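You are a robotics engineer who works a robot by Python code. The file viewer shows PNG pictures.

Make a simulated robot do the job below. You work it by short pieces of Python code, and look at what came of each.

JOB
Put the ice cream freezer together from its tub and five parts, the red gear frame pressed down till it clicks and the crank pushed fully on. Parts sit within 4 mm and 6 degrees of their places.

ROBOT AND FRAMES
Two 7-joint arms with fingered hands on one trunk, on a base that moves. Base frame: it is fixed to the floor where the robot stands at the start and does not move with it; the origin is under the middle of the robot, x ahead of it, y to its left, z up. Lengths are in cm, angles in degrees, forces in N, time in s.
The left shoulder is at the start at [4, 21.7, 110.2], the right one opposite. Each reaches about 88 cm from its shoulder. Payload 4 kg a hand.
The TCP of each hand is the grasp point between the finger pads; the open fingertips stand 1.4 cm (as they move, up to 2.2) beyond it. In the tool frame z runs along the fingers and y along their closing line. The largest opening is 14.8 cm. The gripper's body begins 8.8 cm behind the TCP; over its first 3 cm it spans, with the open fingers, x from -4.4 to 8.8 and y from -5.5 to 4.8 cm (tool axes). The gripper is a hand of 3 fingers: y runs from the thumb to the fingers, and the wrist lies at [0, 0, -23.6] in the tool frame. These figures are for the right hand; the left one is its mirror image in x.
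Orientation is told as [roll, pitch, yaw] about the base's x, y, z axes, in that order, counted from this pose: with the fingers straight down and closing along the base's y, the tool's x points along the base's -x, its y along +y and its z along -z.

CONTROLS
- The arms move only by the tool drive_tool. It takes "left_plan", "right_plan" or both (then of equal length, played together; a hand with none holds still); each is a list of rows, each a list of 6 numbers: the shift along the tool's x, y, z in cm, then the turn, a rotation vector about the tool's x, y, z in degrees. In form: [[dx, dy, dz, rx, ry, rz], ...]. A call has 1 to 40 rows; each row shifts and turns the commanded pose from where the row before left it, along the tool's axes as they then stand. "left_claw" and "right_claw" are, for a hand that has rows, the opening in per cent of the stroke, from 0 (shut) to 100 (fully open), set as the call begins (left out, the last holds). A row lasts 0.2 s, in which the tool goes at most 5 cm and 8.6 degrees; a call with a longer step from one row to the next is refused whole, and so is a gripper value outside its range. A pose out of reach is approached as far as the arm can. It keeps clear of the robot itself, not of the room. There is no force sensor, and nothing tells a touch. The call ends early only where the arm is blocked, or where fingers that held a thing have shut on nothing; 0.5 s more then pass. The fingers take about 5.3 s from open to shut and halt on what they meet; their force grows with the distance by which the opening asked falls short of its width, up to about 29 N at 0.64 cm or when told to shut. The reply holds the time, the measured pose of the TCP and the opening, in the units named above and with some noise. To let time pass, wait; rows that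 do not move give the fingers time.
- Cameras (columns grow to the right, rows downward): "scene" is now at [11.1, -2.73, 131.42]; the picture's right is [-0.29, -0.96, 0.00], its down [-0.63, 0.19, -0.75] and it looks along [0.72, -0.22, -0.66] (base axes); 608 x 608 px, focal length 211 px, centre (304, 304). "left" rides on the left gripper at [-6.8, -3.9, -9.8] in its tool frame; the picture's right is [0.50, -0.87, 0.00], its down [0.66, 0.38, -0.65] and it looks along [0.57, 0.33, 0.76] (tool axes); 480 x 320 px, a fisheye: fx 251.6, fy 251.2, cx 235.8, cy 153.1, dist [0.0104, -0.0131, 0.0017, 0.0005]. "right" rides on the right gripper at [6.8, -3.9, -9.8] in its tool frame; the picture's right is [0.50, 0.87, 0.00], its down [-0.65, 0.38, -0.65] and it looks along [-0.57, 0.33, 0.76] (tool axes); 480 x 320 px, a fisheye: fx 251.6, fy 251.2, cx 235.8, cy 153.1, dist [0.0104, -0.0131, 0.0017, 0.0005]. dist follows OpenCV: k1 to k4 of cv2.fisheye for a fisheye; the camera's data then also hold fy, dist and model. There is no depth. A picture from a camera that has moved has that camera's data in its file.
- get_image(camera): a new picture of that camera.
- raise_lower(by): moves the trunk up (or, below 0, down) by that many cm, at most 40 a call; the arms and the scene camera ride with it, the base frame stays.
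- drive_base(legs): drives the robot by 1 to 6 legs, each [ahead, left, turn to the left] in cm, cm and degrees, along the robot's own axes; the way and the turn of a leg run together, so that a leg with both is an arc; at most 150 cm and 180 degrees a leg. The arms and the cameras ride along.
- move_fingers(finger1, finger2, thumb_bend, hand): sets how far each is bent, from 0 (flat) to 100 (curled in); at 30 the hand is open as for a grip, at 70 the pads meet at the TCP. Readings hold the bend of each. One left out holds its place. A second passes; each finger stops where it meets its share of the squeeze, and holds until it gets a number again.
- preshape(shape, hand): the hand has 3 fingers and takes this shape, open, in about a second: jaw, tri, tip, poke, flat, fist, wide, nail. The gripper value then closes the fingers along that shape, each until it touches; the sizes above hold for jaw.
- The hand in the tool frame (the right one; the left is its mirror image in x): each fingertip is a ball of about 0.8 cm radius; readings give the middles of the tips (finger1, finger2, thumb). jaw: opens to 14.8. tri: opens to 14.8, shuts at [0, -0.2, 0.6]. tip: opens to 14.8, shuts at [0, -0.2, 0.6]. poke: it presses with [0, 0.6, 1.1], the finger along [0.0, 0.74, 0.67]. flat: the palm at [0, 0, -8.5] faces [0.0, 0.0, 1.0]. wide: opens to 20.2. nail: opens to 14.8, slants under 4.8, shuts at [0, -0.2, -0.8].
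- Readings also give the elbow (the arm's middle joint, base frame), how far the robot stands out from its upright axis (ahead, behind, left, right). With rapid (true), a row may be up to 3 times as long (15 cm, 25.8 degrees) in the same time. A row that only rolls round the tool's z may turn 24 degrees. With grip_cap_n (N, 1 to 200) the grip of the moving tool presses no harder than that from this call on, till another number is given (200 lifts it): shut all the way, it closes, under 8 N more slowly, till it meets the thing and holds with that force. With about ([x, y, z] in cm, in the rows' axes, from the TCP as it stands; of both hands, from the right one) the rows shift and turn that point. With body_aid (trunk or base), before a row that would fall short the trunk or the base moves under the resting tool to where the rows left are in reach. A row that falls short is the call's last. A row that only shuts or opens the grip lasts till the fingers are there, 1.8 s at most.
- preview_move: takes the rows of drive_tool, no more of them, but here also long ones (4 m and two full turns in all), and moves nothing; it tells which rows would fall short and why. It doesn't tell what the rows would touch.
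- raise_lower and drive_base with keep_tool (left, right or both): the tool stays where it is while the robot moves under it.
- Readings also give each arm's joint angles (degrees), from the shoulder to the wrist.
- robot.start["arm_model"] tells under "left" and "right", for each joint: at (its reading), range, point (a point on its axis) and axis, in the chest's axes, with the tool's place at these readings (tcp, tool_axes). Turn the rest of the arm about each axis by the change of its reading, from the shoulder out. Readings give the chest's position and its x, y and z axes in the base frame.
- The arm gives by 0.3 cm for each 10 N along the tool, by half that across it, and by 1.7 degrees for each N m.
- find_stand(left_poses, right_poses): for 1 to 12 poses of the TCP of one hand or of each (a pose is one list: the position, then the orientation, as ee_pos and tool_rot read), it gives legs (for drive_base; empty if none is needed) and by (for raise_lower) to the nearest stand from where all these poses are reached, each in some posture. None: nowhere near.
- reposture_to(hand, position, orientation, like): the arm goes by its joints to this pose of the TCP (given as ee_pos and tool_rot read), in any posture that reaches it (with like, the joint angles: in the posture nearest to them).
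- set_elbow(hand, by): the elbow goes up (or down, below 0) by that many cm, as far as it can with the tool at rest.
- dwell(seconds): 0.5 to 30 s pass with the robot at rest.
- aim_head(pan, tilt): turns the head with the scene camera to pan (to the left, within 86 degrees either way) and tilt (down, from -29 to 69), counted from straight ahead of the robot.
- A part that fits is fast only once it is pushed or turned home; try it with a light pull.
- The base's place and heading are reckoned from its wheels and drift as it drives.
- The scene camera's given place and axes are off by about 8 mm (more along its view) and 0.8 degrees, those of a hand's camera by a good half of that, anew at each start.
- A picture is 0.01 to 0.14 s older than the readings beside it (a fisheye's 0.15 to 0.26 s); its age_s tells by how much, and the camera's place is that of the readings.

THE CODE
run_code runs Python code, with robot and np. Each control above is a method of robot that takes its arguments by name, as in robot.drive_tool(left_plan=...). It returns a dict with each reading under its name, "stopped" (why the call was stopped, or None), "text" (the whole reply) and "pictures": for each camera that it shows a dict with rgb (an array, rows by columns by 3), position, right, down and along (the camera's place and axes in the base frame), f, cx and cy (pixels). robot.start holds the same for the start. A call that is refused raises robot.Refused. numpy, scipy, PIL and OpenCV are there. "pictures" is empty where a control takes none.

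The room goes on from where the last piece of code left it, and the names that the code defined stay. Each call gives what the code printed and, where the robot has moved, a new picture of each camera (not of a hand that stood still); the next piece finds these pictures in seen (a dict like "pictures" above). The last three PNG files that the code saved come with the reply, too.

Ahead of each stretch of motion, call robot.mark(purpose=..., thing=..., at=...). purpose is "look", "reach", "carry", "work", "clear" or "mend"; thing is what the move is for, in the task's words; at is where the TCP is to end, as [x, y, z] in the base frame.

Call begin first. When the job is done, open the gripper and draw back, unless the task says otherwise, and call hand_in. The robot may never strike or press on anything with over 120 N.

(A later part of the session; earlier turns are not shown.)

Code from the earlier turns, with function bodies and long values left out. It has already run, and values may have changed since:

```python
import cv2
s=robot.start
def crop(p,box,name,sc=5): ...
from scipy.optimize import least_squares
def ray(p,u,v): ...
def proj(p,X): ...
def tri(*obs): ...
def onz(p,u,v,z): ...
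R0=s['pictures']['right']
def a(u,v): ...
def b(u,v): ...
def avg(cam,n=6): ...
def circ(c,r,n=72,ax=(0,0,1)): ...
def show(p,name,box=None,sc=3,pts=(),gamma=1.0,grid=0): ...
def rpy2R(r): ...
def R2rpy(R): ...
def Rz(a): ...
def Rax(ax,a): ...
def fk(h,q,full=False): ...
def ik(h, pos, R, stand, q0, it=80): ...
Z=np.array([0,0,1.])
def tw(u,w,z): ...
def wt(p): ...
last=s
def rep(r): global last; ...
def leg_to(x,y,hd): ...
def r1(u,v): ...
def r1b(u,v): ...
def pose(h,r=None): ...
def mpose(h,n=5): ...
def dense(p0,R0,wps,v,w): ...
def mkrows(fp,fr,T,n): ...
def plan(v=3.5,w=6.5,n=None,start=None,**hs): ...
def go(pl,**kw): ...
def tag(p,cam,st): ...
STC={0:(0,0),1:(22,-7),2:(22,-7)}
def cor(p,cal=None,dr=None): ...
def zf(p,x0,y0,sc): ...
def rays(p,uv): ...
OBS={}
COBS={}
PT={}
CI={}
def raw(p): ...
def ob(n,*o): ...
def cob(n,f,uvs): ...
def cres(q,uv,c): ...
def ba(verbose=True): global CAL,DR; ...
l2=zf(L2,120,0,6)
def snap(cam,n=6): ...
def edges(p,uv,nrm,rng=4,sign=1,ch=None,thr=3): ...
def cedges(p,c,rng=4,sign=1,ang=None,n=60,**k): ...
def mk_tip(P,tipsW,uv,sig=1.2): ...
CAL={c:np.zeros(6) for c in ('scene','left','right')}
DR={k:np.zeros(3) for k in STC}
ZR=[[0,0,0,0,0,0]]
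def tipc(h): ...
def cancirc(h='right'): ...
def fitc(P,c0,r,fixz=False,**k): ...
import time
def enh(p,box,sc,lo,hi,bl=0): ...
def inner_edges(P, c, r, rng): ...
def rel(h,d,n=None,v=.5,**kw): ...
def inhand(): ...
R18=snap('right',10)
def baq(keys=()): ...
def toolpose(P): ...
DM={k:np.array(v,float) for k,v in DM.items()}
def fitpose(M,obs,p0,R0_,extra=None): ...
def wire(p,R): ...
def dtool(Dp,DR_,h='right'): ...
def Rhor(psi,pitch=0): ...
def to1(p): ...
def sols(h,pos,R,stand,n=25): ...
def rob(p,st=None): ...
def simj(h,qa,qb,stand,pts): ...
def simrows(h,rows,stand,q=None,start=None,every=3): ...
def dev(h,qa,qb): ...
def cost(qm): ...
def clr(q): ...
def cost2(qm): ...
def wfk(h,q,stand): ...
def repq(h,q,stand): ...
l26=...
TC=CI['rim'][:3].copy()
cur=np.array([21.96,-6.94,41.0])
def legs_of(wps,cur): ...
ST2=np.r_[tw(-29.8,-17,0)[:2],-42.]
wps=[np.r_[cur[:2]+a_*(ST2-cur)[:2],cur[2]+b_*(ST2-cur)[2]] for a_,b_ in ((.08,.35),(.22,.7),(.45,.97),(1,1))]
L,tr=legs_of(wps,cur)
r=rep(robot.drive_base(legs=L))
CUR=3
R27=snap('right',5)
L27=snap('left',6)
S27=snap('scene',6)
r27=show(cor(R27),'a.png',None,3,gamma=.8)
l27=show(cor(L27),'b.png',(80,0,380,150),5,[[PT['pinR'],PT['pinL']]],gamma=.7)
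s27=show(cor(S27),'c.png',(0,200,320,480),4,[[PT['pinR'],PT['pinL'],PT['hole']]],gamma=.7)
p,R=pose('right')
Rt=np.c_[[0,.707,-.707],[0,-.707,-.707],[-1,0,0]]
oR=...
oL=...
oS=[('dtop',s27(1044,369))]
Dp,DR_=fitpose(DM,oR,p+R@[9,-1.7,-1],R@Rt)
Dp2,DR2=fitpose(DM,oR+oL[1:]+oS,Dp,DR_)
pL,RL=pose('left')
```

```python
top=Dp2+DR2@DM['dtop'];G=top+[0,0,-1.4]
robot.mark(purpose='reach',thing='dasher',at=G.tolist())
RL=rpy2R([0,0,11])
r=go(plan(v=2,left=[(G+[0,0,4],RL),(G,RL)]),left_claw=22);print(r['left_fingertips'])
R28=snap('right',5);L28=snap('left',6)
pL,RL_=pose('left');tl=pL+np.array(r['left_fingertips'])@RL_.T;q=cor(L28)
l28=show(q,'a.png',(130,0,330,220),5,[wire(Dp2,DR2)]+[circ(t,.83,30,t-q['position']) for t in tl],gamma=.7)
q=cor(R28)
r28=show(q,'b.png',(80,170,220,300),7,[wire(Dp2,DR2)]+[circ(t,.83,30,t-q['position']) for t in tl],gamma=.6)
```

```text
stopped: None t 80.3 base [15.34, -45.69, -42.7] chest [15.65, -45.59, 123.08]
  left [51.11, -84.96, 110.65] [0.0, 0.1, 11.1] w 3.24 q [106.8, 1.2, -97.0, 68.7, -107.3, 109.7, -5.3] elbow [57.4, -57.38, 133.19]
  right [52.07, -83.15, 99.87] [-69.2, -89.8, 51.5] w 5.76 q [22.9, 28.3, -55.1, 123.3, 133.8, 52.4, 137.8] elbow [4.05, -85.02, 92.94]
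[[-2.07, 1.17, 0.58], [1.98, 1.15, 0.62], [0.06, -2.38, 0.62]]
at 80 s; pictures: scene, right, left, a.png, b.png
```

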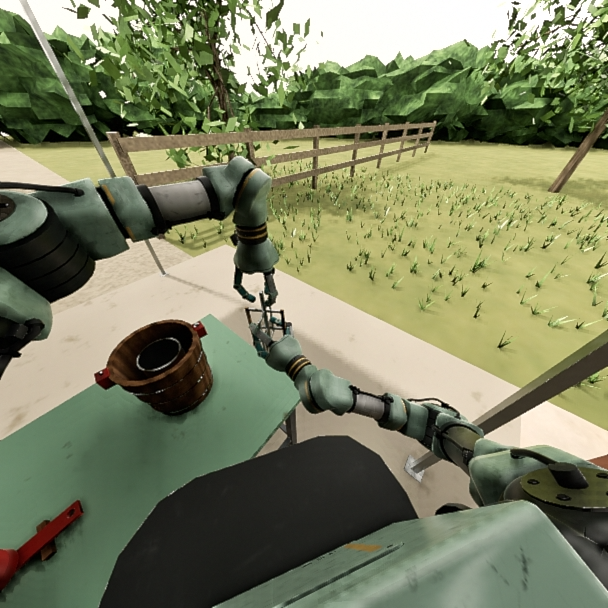

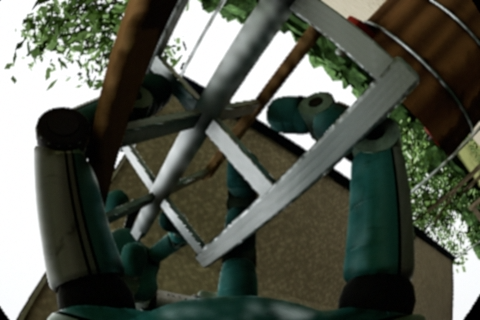

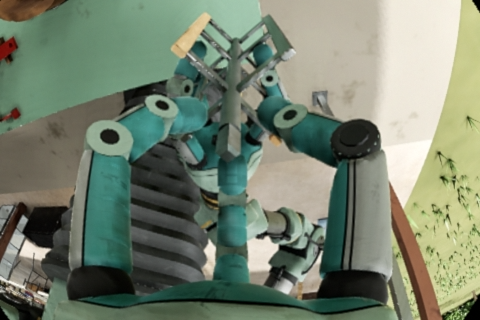

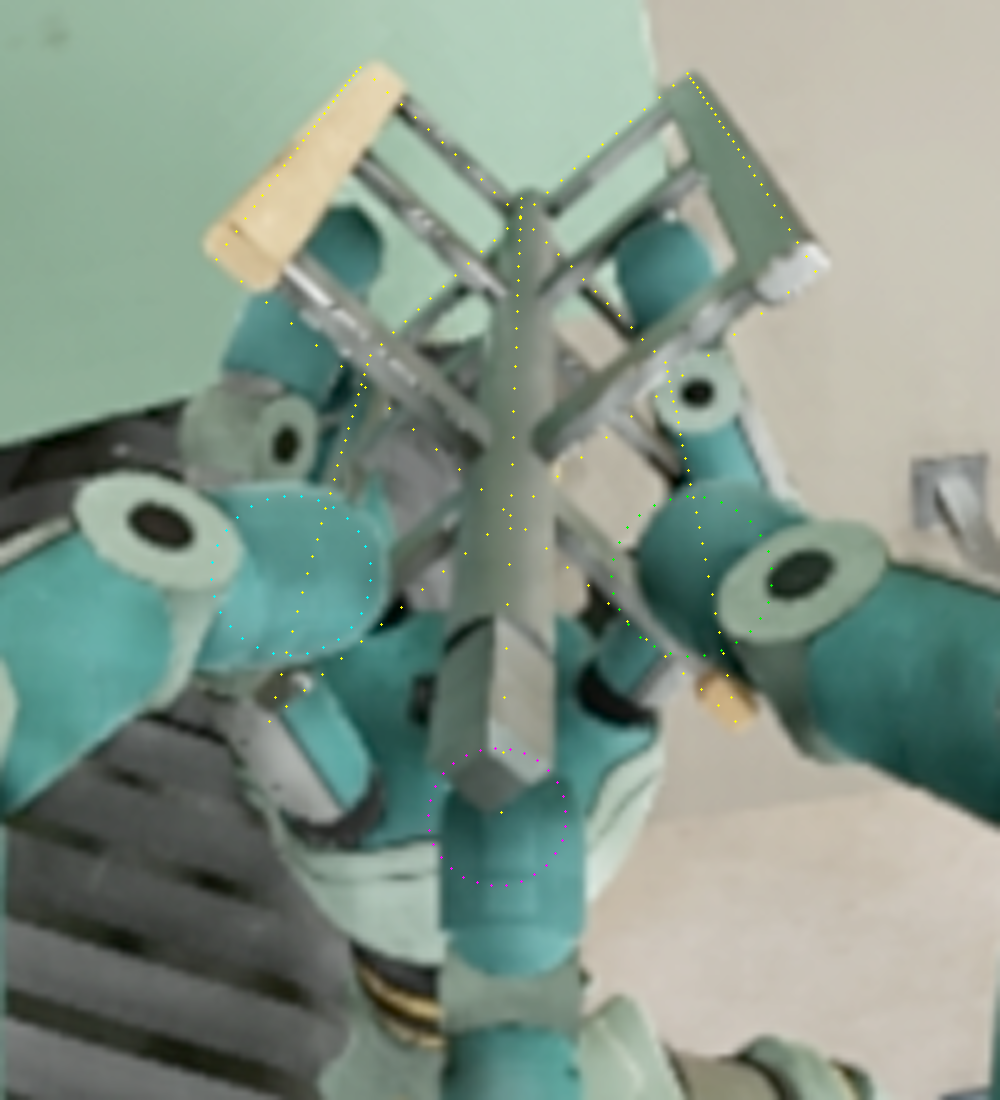

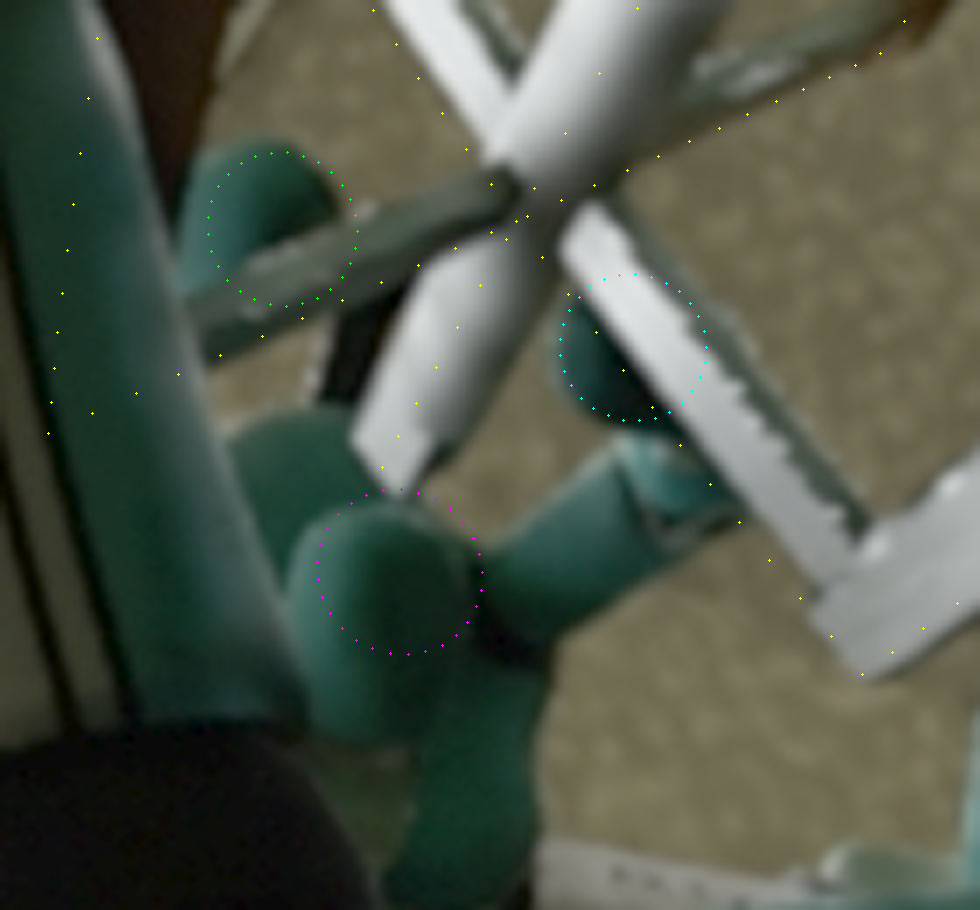

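```python
rel('left',[-.1,0,-.9],n=2)
r=go(dict(left_plan=ZR),left_claw=3);print(r['left_fingertips'],r['right_fingertips'],tipc('left'))
L29=snap('left',2);L29=snap('left',5);R29=snap('right',4)
l29=show(cor(L29),'a.png',(130,0,330,220),5,gamma=.7)
r29=show(cor(R29),'b.png',(80,170,220,300),7,gamma=.6)
```

```text
stopped: None t 81.2 base [15.34, -45.69, -42.7] chest [15.65, -45.59, 123.08]
  left [50.79, -84.95, 109.87] [0.1, 0.1, 11.0] w 3.24 q [106.0, 1.3, -97.0, 69.6, -107.7, 108.9, -4.2] elbow [57.51, -57.67, 132.56]
  right [52.08, -83.15, 99.87] [-69.8, -89.7, 52.1] w 5.76 q [22.9, 28.3, -55.1, 123.3, 133.8, 52.4, 137.8] elbow [4.05, -85.02, 92.94]
stopped: None t 83.1 base [15.34, -45.69, -42.7] chest [15.65, -45.59, 123.08]
  left [50.86, -85.09, 109.88] [0.1, 0.1, 11.1] w 1.18 q [106.0, 1.2, -97.0, 69.4, -107.7, 108.9, -4.3] elbow [57.25, -57.4, 132.61]
  right [52.11, -83.26, 99.94] [-77.5, -89.8, 59.8] w 5.76 q [22.8, 28.3, -55.0, 123.3, 133.8, 52.4, 137.9] elbow [4.07, -85.07, 92.73]
[[-1.1, 0.79, 0.53], [0.79, 0.38, 0.28], [-0.04, -1.12, 0.51]] [[1.89, 1.52, 0.49], [-1.77, 1.48, 0.28], [-0.02, -4.33, 0.46]] [-0.28 -0.01  1.14]
at 83 s; pictures: scene, right, left, a.png, b.png
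```

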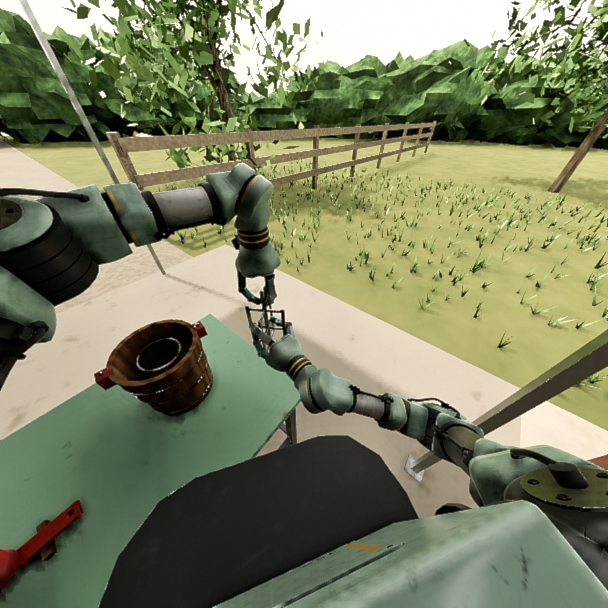

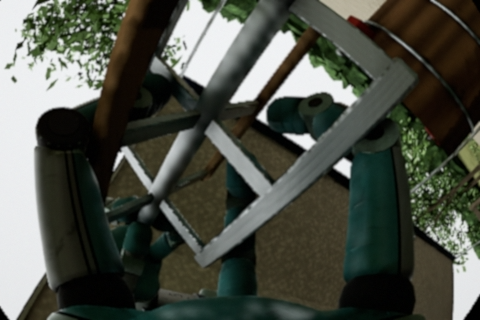

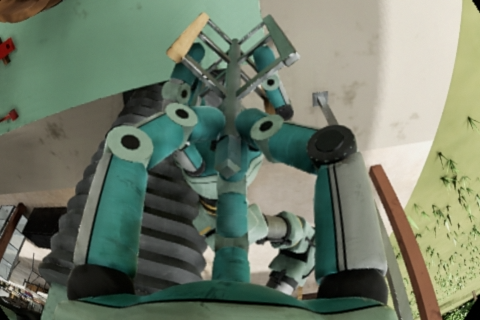

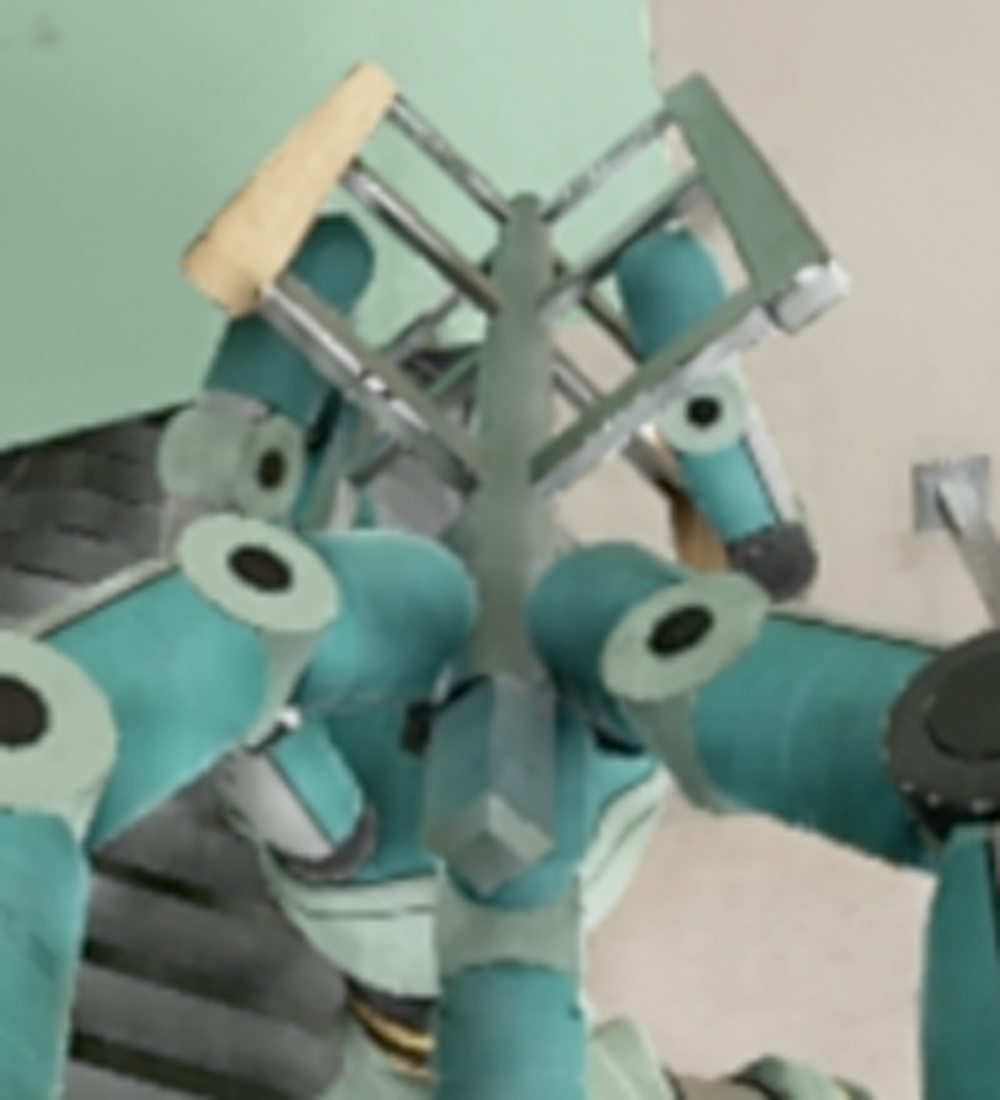

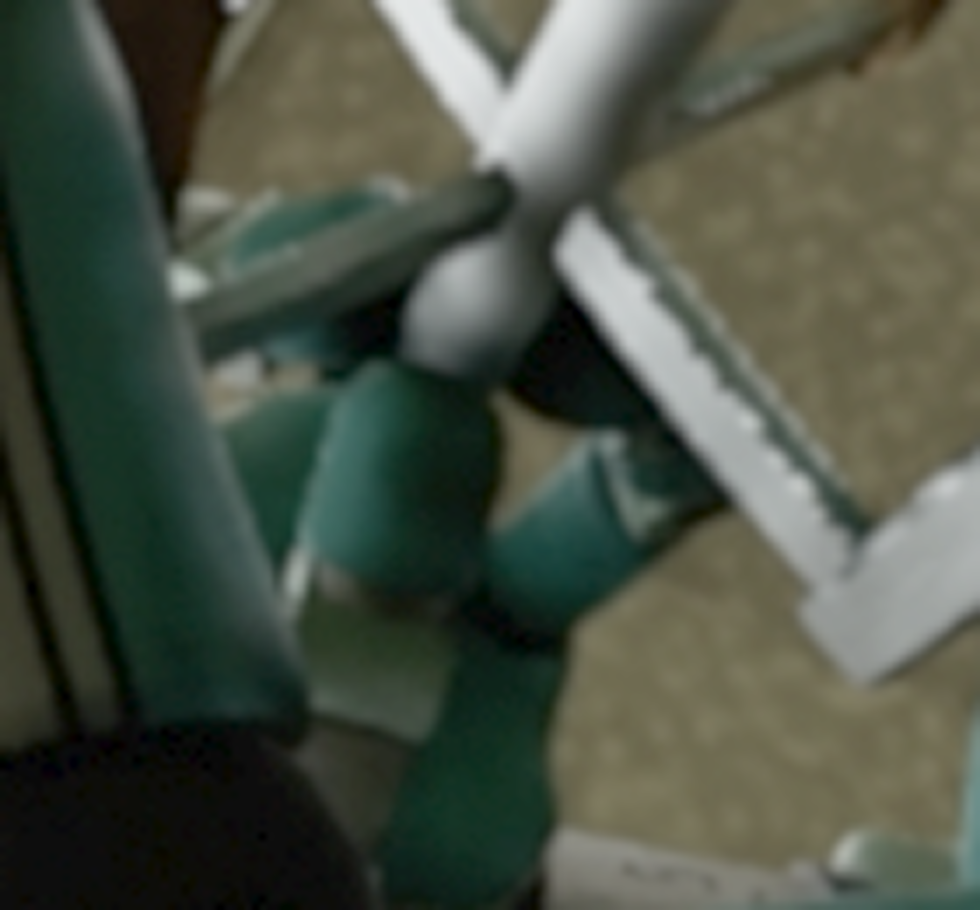

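```python
p,R=pose('right');tgt=p+R@[0,0,-11]
robot.mark(purpose='clear',thing='dasher',at=tgt.tolist())
r=go(dict(right_plan=ZR),right_claw=100);print(r['left_fingertips'],r['right_fingertips'])
if r['right_grip_width']>13:
    r=go(plan(v=2,right=[(tgt,R)]));print(r['left_fingertips'])
L30=snap('left',5)
l30=show(cor(L30),'a.png',(130,0,330,220),5,gamma=.7)
```

```text
stopped: None t 84.3 base [15.34, -45.69, -42.7] chest [15.66, -45.59, 123.08]
  left [50.87, -85.12, 109.9] [0.0, 0.1, 11.0] w 1.18 q [106.0, 1.2, -97.0, 69.3, -107.7, 108.9, -4.3] elbow [57.25, -57.4, 132.61]
  right [52.14, -83.22, 99.92] [-72.4, -89.6, 54.6] w 14.74 q [22.9, 28.3, -55.2, 123.3, 133.9, 52.5, 137.7] elbow [4.07, -85.07, 92.73]
[[-1.05, 0.57, 0.49], [0.79, 0.38, 0.28], [-0.04, -1.12, 0.51]] [[7.12, 4.11, 0.51], [-7.05, 4.08, 0.52], [0.03, -8.19, 0.55]]
stopped: None t 86.5 base [15.34, -45.69, -42.7] chest [15.63, -45.58, 123.08]
  left [50.88, -85.13, 109.89] [0.0, 0.1, 11.0] w 1.18 q [105.9, 1.2, -97.1, 69.2, -107.6, 108.9, -4.4] elbow [57.25, -57.4, 132.61]
  right [41.64, -80.15, 99.91] [-73.8, -89.6, 56.1] w 14.74 q [7.5, 37.8, -52.7, 139.5, 125.3, 54.3, 137.7] elbow [-5.88, -83.11, 93.38]
[[-1.05, 0.57, 0.49], [0.79, 0.38, 0.28], [-0.04, -1.12, 0.51]]
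at 87 s; pictures: scene, right, a.png
```

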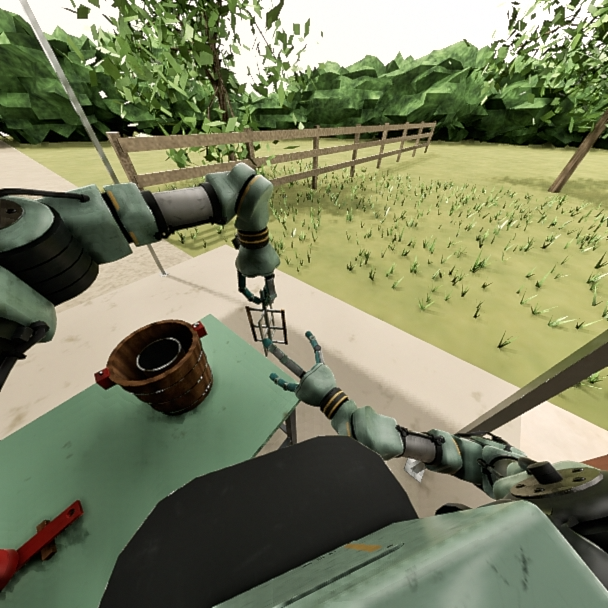

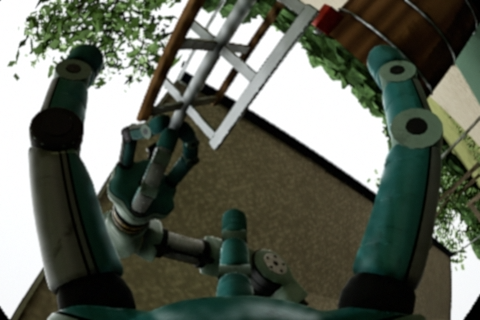

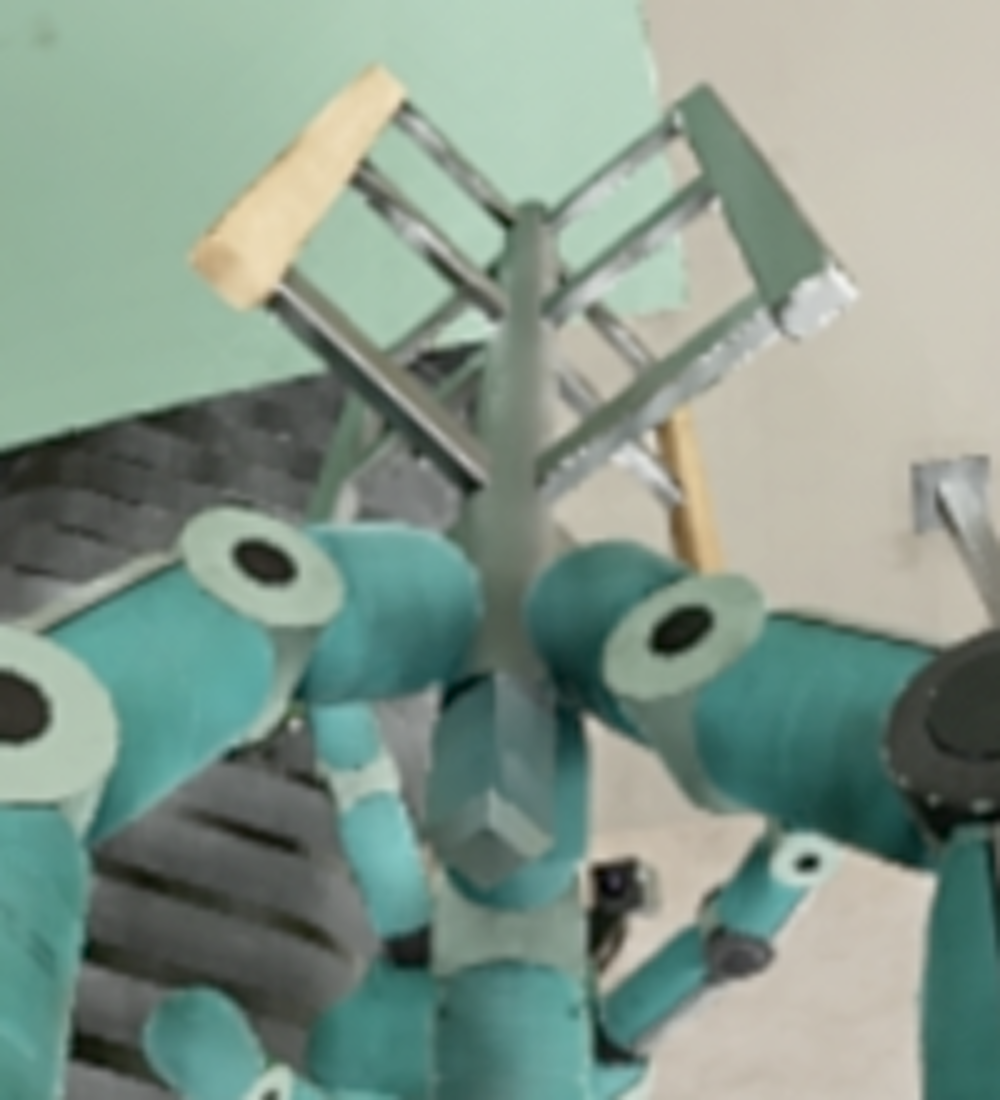

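```python
R30=snap('right',4)
p,R=pose('left');RT_=rpy2R([0,0,-28])
robot.mark(purpose='carry',thing='dasher',at=[76.8,-66.2,92.3])
pl=plan(v=2.3,w=4,left=[(p+[5,3,5],rpy2R([0,0,3])),([68,-71,116.5],rpy2R([0,0,-20])),([76.8,-66.2,115.5],RT_)]);pv=robot.preview_move(**pl);print(pv['text'])
if pv['text'].startswith('every'):
    r=go(pl);print(r['left_fingertips'])
    L31=snap('left',8);S31=snap('scene',6);R31=snap('right',5)
    l31=show(cor(L31),'a.png',(100,0,380,200),5,gamma=.55)
    s31=show(cor(S31),'b.png',(60,220,240,420),6,gamma=.7)
    r31=show(cor(R31),'c.png',(240,0,480,220),5,gamma=.7)
```

```text
every row is in reach
left fingertips at the last pose, as now bent (base frame): [[78.1, -66.1, 115.0], [76.3, -65.4, 115.2], [76.3, -67.1, 115.0]]
stopped: None t 91.4 base [15.34, -45.69, -42.7] chest [15.64, -45.55, 123.17]
  left [76.9, -66.16, 115.53] [0.3, -0.2, -27.7] w 1.18 q [116.6, 30.8, -112.3, 65.4, -103.8, 113.2, -81.7] elbow [66.09, -40.24, 136.66]
  right [41.7, -80.03, 99.99] [-71.3, -89.3, 53.5] w 14.74 q [7.5, 37.8, -52.7, 139.3, 125.2, 54.1, 137.9] elbow [-5.88, -83.11, 93.38]
[[-1.05, 0.57, 0.49], [0.71, 0.32, 0.28], [0.03, -1.0, 0.4]]
at 91 s; pictures: scene, left, a.png, b.png, c.png
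```

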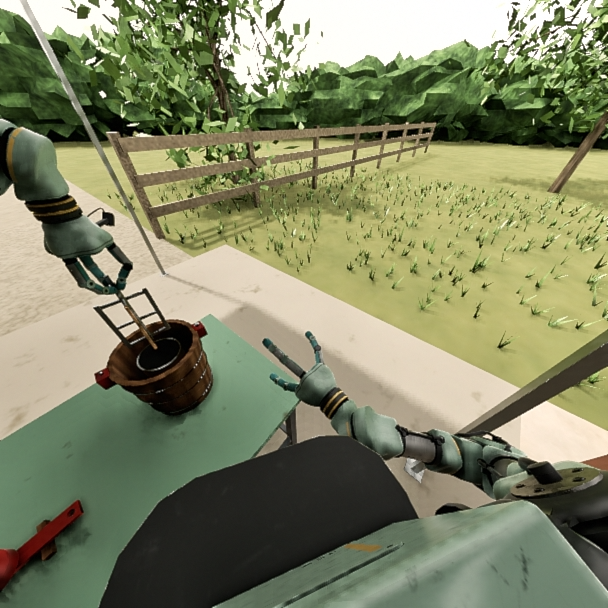

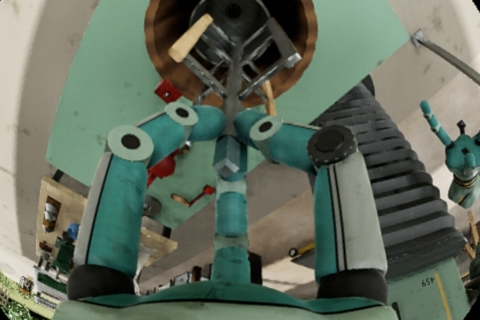

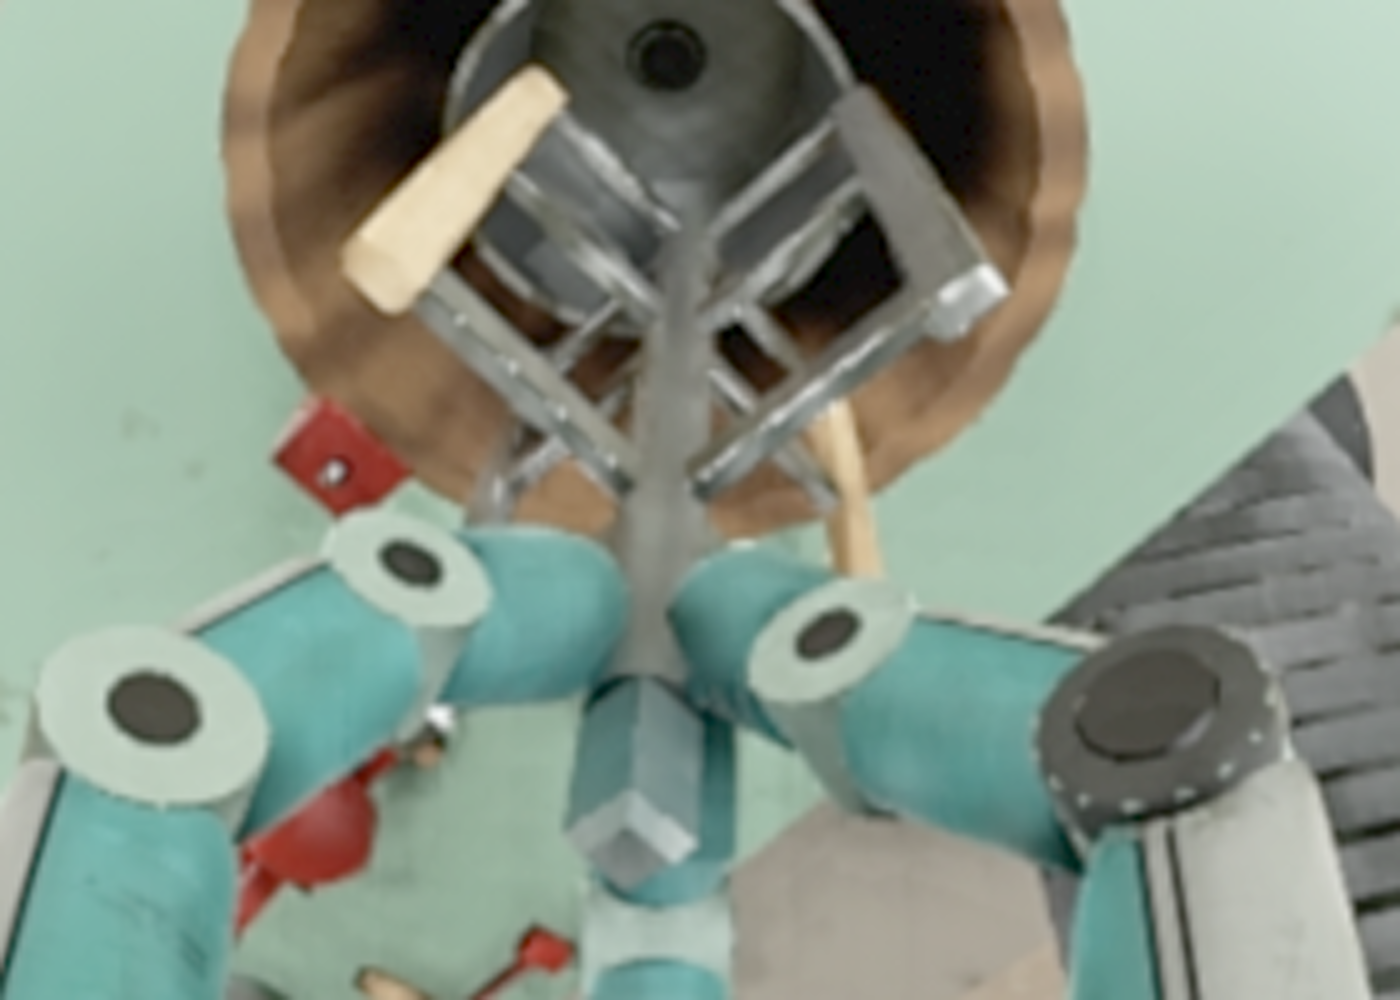

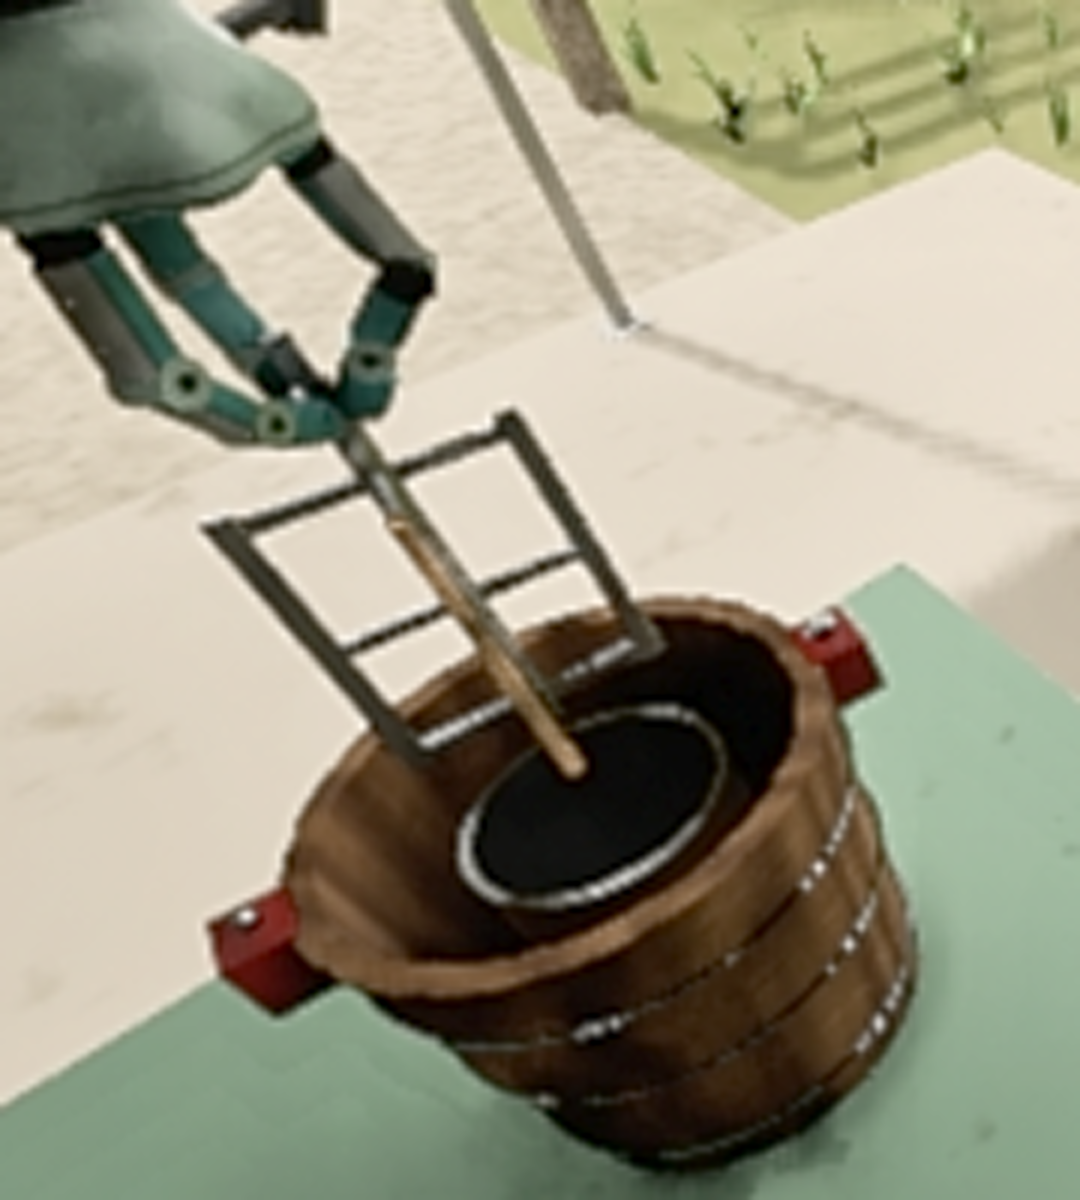

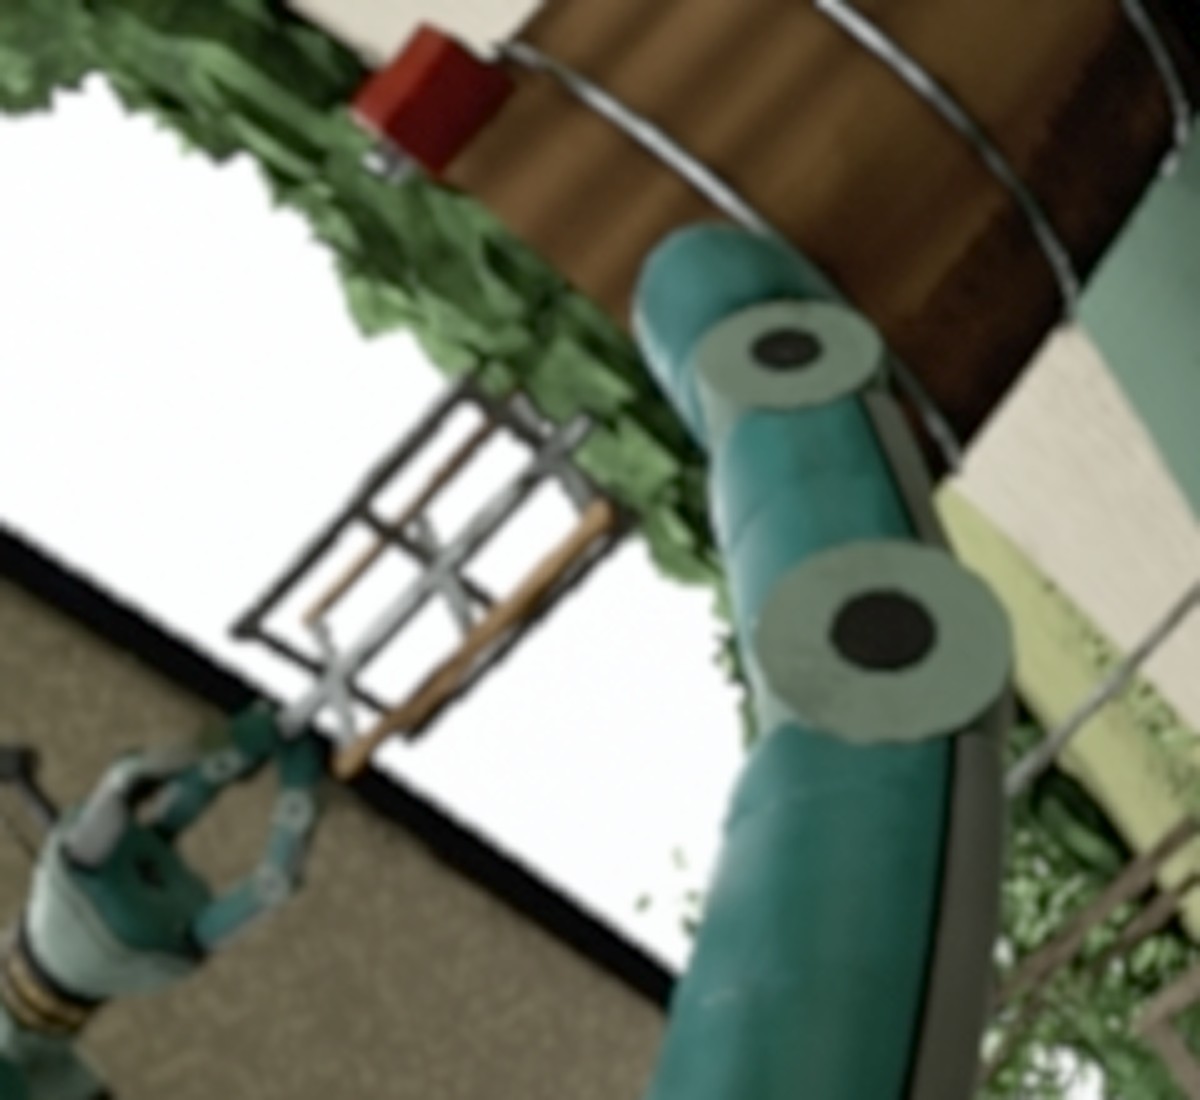

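```python
from scipy.sparse import lil_matrix
VO={}
def cor(p,cal=None,dr=None,vo=None):
    p=raw(p);c=(cal or CAL)[p['cam']];d=(dr or DR)[p['st']];v=(vo or VO).get(id(p))
    if v is not None: c=c+v
    B=np.c_[p['right'],p['down'],p['along']];pos=p['position']+B@c[:3];B=B@cv2.Rodrigues(np.radians(c[3:]))[0]
    o=np.r_[STC[p['st']],0];a_=np.radians(d[2]);Rd=np.array([[np.cos(a_),-np.sin(a_),0],[np.sin(a_),np.cos(a_),0],[0,0,1]]);pos=o+Rd@(pos-o)+[d[0],d[1],0];B=Rd@B
    q=dict(p);q.update(position=pos,right=B[:,0],down=B[:,1],along=B[:,2],raw=p);return q
def ortho(B): u_,_,v_=np.linalg.svd(B);return u_@v_
sn,cs=np.sin(np.radians(40.85)),np.cos(np.radians(40.85))
MNT={'right':(np.array([6.77,-3.91,-9.8]),np.array([[.5,.866,0],[-.866*cs,.5*cs,-sn],[-.866*sn,.5*sn,cs]]).T),'left':(np.array([-6.77,-3.91,-9.8]),np.array([[.5,-.866,0],[.866*cs,.5*cs,-sn],[.866*sn,.5*sn,cs]]).T)}
def toolcam(h,cal=None):
    c=(cal or CAL)[h];B=MNT[h][1];q=dict(R0);pos=MNT[h][0]+B@c[:3];B=B@cv2.Rodrigues(np.radians(c[3:]))[0];q.update(position=pos,right=B[:,0],down=B[:,1],along=B[:,2]);return q
def toolpose(P):
    q=cor(P);t=toolcam(q['cam']);R=ortho(np.c_[q['right'],q['down'],q['along']]@np.c_[t['right'],t['down'],t['along']].T);return q['position']-R@t['position'],R
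TIPS={'right':(np.array(s['right_fingertips']),np.array([(382.5,61.7),(234,219.8),(86.3,60.0)])),'left':(np.array(s['left_fingertips']),np.array([(89.8,70.2),(233.3,219.8),(374.8,69)]))}
CONS=[(('pinR','pinL','rim'),lambda a,b,c:np.r_[((a+b)/2-c[:3])[:2]/.04,(a[2]-b[2])/.05]),(('rim','plate'),lambda a,b:(a-b)[:2]/.04),(('rim','rimo'),lambda a,b:(a-b)[:3]/.04),(('cup2','can2','can'),lambda a,b,c:np.r_[(a-b)[:2]/.02,(b-c)[2:]/.02])]
def ba(keys=(),nfev=25):
    global CAL,DR,VO
    names=[n for n in OBS if len(OBS[n])>1 or n in PT];views={}
    for n in names:
        for p,u,v in OBS[n]: views[id(p)]=p
    for n in COBS:
        for p,uv in COBS[n]: views[id(p)]=p
    B={('c',c):CAL[c] for c in CAL};B.update({('d',k):DR[k] for k in STC if k!=CUR});B.update({('v',i):VO.get(i,np.zeros(6)) for i in views})
    B.update({n:PT[n] if n in PT else tri(*[(cor(p),u,v) for p,u,v in OBS[n]])[0] for n in names});B.update({n:CI[n] for n in COBS})
    B={k:np.array(v,float) for k,v in B.items()};ix={};j=0
    for k in B: ix[k]=slice(j,j+len(B[k]));j+=len(B[k])
    N=j;B[('d',CUR)]=np.zeros(3);T=[]
    for i,p in views.items():
        ps=[(n,(u,v)) for n in names for pp,u,v in OBS[n] if pp is p];cs_=[(n,uv) for n in COBS for pp,uv in COBS[n] if pp is p]
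        def f(c,d,v,*X,p=p,i=i,ps=ps,cs_=cs_):
            q=cor(p,{p['cam']:c},{p['st']:d},{i:v});o=[v/np.array([.08,.08,.08,.08,.08,.08])]
            if ps: o.append(((proj(q,np.array(X[:len(ps)]))-np.array([k[1] for k in ps]))/.6).ravel())
            for (n,uv),c_ in zip(cs_,X[len(ps):]): o.append(cres(q,uv,c_)/.5*min(1,np.sqrt(10/len(uv))))
            return np.concatenate(o)
        T.append(([('c',p['cam']),('d',p['st']),('v',i)]+[k[0] for k in ps+cs_],f))
    for c in CAL: T.append(([('c',c)],lambda x,c=c:x/(np.array([.6,.6,1,.6,.6,.6]) if c=='scene' else np.array([.35,.35,.55,.4,.4,.4]))))
    for h in TIPS: T.append(([('c',h)],lambda x,h=h:((proj(toolcam(h,{h:x}),TIPS[h][0])-TIPS[h][1])/1.0).ravel()))
    ks=sorted(STC)
    for k0,k1 in zip(ks,ks[1:]): T.append(([('d',k0),('d',k1)],lambda a_,b_:(a_-b_)/np.array([.8,.8,.8])))
    T+=[(list(k),f) for k,f in CONS]
    for it in range(nfev):
        H=np.eye(N)*1e-3;g=np.zeros(N)
        for ks_,f in T:
            X=[B[k] for k in ks_];r0=np.atleast_1d(f(*X));w_=(1+(r0/2)**2)**-.25;J=[];I=[]
            for m_,k in enumerate(ks_):
                if k not in ix: continue
                for l in range(len(X[m_])):
                    Y=list(X);Y[m_]=X[m_].copy();Y[m_][l]+=1e-4;J.append((np.atleast_1d(f(*Y))-r0)*1e4*w_);I.append(ix[k].start+l)
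            J=np.array(J);I=np.array(I);np.add.at(H,np.ix_(I,I),J@J.T);np.add.at(g,I,J@(r0*w_))
        d=-np.linalg.solve(H,g)
        for k in ix: B[k]=B[k]+d[ix[k]]
        if abs(d).max()<.01:break
    sd=np.sqrt(np.diag(np.linalg.inv(H)))
    CAL={c:B[('c',c)] for c in CAL};DR={k:B[('d',k)] for k in STC};VO={i:B[('v',i)] for i in views};PT.update({n:B[n] for n in names});CI.update({n:B[n] for n in COBS})
    for n in keys:
        if n in COBS: print(n,CI[n],'+-',sd[ix[n]],[round(float(np.sqrt(np.mean(cres(cor(p),uv,CI[n])**2))),2) for p,uv in COBS[n]])
        else: print(n,PT[n],'+-',sd[ix[n]],np.array([np.linalg.norm(proj(cor(p),PT[n])[0]-[u,v]) for p,u,v in OBS[n]]).round(1))
    for c in CAL: print(c,CAL[c],'+-',sd[ix[('c',c)]])
    print(it,DR)
ob('pinL',l31(334,472),s31(244,915));ob('pinR',s31(817,625),r31(383,172));ob('lugL2',l31(272,461),s31(207,926));ob('lugL1',s31(222,972));ob('lugLb',s31(277,1014));ob('lugRb',s31(884,682),r31(432,22));ob('lugR2',s31(839,605))
CI['cup']=np.array([76.8,-66.2,74.5,1.25]);cob('cup',l31,[(631,57),(643,32),(666,23),(692,33),(703,57),(692,81),(667,90),(642,81)])
CI['cano']=np.array([76.8,-66.2,90.8,5.9]);cob('cano',l31,[(500,3),(468,50),(445,120),(478,262),(530,310),(570,329),(808,5),(835,40),(853,78)])
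e=cedges(R18,np.array([77.75,-65.5,90.8,5.9]),rng=4,sign=-1,ang=[(-130,90)]);COBS['cano'].append((R18,e))
CONS+=[(('cup','cano','cup2','can2'),lambda a,b,c,d:np.r_[(a-b)[:2]/.04,((b-a)[2]-(d-c)[2])/.03,(a-c)[3]/.02]),(('cano','rim'),lambda a,b:(a-b)[:2]/.12),(('cano','can2'),lambda a,b:((a-b)[2]-2.4)/.15)]
e0=np.array([l31(*k)[1:] for k in [(248,10),(222,140),(245,290),(295,385),(1058,10),(1088,140),(1065,290),(990,410),(900,483),(450,503)]])
c=least_squares(lambda x:cres(cor(L31),e0,np.r_[x,11.45]),[76.8,-66.2,93.7]).x;print(c)
e=cedges(L31,np.r_[c,11.45],rng=2.5,sign=1,ch=(0,1,0),ang=[(5,62),(155,240)]);COBS['rimo'].append((L31,e))
t0=time.time();ba('pinR pinL lugL1 lugL2 lugLb lugR1 lugR2 lugRb rim rimo cano cup can2 cup2 plate stain tcFL tcNL dtop dbot d2 d3'.split());print(time.time()-t0)
```

```text
[ 77.11 -65.27  93.56]
pinR [ 74.29 -77.49  94.41] +- [0.15 0.1  0.1 ] [1.  0.8 0.4 0.3 0.9]
pinL [ 80.84 -53.68  94.39] +- [0.13 0.12 0.1 ] [0.5 0.8 0.5 1.1 0.2]
lugL1 [ 79.47 -51.88  93.82] +- [0.18 0.15 0.24] [0.3 0.4 0.6 0.5]
lugL2 [ 82.8  -52.63  93.42] +- [0.14 0.13 0.15] [0.2 0.6 0.3 0.3 0.4]
lugLb [ 79.68 -51.9   89.62] +- [0.27 0.14 0.26] [0.2 0.3 0.5]
lugR1 [ 72.24 -78.27  93.74] +- [0.16 0.2  0.25] [0.1 0.3 0.2]
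lugR2 [ 75.51 -79.47  93.42] +- [0.17 0.15 0.16] [0.2 0.5 0.2 0.2]
lugRb [ 72.61 -78.77  89.34] +- [0.19 0.12 0.13] [1.8 1.3 0.4 2.7]
rim [ 77.53 -65.59  93.53   9.99] +- [0.12 0.1  0.12 0.05] [0.58, 0.22]
rimo [ 77.5  -65.58  93.53  11.39] +- [0.12 0.1  0.12 0.06] [0.38, 0.33]
cano [ 77.53 -65.64  90.78   5.86] +- [0.12 0.1  0.13 0.03] [0.6, 0.24]
cup [ 77.54 -65.67  74.63   1.31] +- [0.13 0.11 0.23 0.03] [0.5]
can2 [90.29  3.38 88.28  5.44] +- [0.37 0.16 0.08 0.03] [0.16, 0.62]
cup2 [90.3   3.37 72.13  1.28] +- [0.37 0.16 0.21 0.02] [0.28, 0.33]
plate [ 77.52 -65.59  72.34   4.6 ] +- [0.13 0.11 0.28 0.06] [0.28, 0.34]
stain [85.81 -6.25 70.38] +- [0.32 0.15 0.15] [0.9 0.2 0.4 1.4 0.5 0.7]
tcFL [115.57  12.35  69.6 ] +- [0.44 0.29 0.18] [0.6 0.2 0.3 1.1 0.1 0.2 1. ]
tcNL [54.23 20.54 69.69] +- [0.47 0.26 0.28] [0.7 0.3 0.1 0.2 0.6]
dtop [105.02 -14.01  73.81] +- [0.3  0.21 0.12] [0.3 0.4 1.2 0.6 0.4 0.8 0.4 0.3 0.4]
dbot [ 83.73 -14.47  74.33] +- [0.28 0.15 0.16] [0.9 1.  1.1 0.3 0.4]
d2 [ 85.23 -11.01  77.23] +- [0.29 0.15 0.12] [0.9 0.4 0.6 0.7 1.  1.2 0.4]
d3 [ 99.41 -10.56  77.39] +- [0.31 0.19 0.12] [0.6 0.3 0.7 0.6 0.2 0.4 0.3]
scene [ 0.17  0.31  0.56 -0.01  0.44 -0.54] +- [0.33 0.34 0.2  0.25 0.2  0.15]
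left [ 0.35  0.09 -0.52 -0.53 -0.4  -0.07] +- [0.07 0.05 0.06 0.16 0.19 0.16]
right [-0.04  0.33  0.17 -0.41  0.57 -0.19] +- [0.04 0.04 0.05 0.07 0.08 0.08]
4 {0: array([-0.42, -0.55,  0.7 ]), 1: array([-0.36, -0.25,  0.64]), 2: array([-0.36, -0.3 ,  0.13]), 3: array([0., 0., 0.])}
1.8645589351654053
at 91 s; pictures: none, as the robot has not moved
```

```python
DM['dtop']=np.array([0,0,21.25]);DM['d7']=np.array([0,-5.0,15.7]);DM['d5']=np.array([0,-5.0,1.6])
def dobs(f,dx=0): return [('dtop',f(628+dx,855)),('d7',f(345+dx,255)),('d8',f(997+dx,277)),('d5',f(533+dx,66)),('d1',f(857+dx,86))]
p,R=pose('left')
oo=dobs(l31)+[('d3',s31(200,528)),('d8',s31(515,408)),('d1',s31(668,650)),('dbot',r31(586,418)),('j2',r31(441,574)),('j3',r31(335,685)),('d8',r31(229,634)),('d4',r31(342,778))]
Dp,DR_=fitpose(DM,dobs(l31),p-19*Z,Rz(75));print(Dp,DR_[:,2]*57.3,np.degrees(np.arctan2(DR_[1,0],DR_[0,0])))
Dp,DR_=fitpose(DM,oo,p-19*Z,Rz(75));print(Dp,DR_[:,2]*57.3,np.degrees(np.arctan2(DR_[1,0],DR_[0,0])))
pt_,Rt_=toolpose(L31);print(pt_,R2rpy(Rt_),p)
Dt=(Rt_.T@(Dp-pt_),Rt_.T@DR_);print(Dt[0],Dt[0]+Dt[1]@[0,0,18.5])
LD=PT['pinL']-PT['pinR'];LD[2]=0;LD/=np.linalg.norm(LD);AZ=np.degrees(np.arctan2(LD[1],LD[0]));print(AZ)
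```

```text
res [ 0.   0.2  0.4 -0.5 -0.5  0.2 -1.4  0.7  1.5 -0.5]
[ 76.65 -66.17  96.95] [ 1.75 -0.89 57.27] 74.7886388565943
res [-0.1 -0.9  1.6  0.5 -1.9  1.9 -1.4  0.8  0.9  0.   1.  -1.9  0.2 -0.6 -1.4 -1.  -0.3 -0.9 -0.3 -0.9 -0.6 -0.8 -1.5  1.1 -0.7 -0.8]
[ 76.66 -66.08  96.69] [ 1.49 -0.63 57.28] 74.37634973922172
[ 76.95 -66.25 115.51] [  0.35  -0.08 -27.72] [ 76.9  -66.16 115.53]
[ 0.36 -0.1  18.82] [-0.19  0.06  0.33]
74.61803431648814
at 91 s; pictures: none, as the robot has not moved
```

```python
TC=CI['cano'][:3].copy()
def hand_for(Dt,po,Ro): R=Ro@Dt[1].T;return po-R@Dt[0],R
def corr(h,P,tgt):
    # target for plan(): take the shift from the camera-derived tool pose
    pt_,Rt_=toolpose(P);p,R=pose(h);return p+tgt[0]-pt_,tgt[1]@Rt_.T@R
w1=corr('left',L31,hand_for(Dt,np.r_[TC[:2],93],Rz(AZ)));w2=corr('left',L31,hand_for(Dt,np.r_[TC[:2],89.9],Rz(AZ)))
r=go(plan(v=1.3,left=[w1,w2]));print(r['left_fingertips'])
L32=snap('left',6);S32=snap('scene',5)
pt_,Rt_=toolpose(L32);Dp,DR_=pt_+Rt_@Dt[0],Rt_@Dt[1];print(Dp,DR_[:,2]*57.3)
ov=lambda:[wire(Dp,DR_),circ(TC,5.44),circ(CI['cup'][:3],1.3,30),circ(CI['rimo'][:3],CI['rimo'][3],120)]
l32=show(cor(L32),'a.png',(100,0,380,200),5,ov(),gamma=.55)
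s32=show(cor(S32),'b.png',(90,280,220,400),8,ov(),gamma=.7)
```

```text
stopped: None t 93.6 base [15.34, -45.69, -42.7] chest [15.64, -45.55, 123.17]
  left [77.28, -65.73, 108.89] [0.1, -1.6, -27.8] w 1.18 q [110.1, 35.0, -110.1, 73.2, -105.9, 103.9, -72.9] elbow [67.44, -38.33, 132.97]
  right [41.7, -80.02, 99.99] [-71.4, -89.5, 53.6] w 14.74 q [7.5, 37.8, -52.7, 139.3, 125.2, 54.1, 137.9] elbow [-5.88, -83.11, 93.38]
[[-1.05, 0.57, 0.49], [0.68, 0.48, 0.3], [0.03, -1.0, 0.4]]
[ 77.55 -65.86  90.08] [ 0.29  0.3  57.3 ]
at 94 s; pictures: scene, left, a.png, b.png
```

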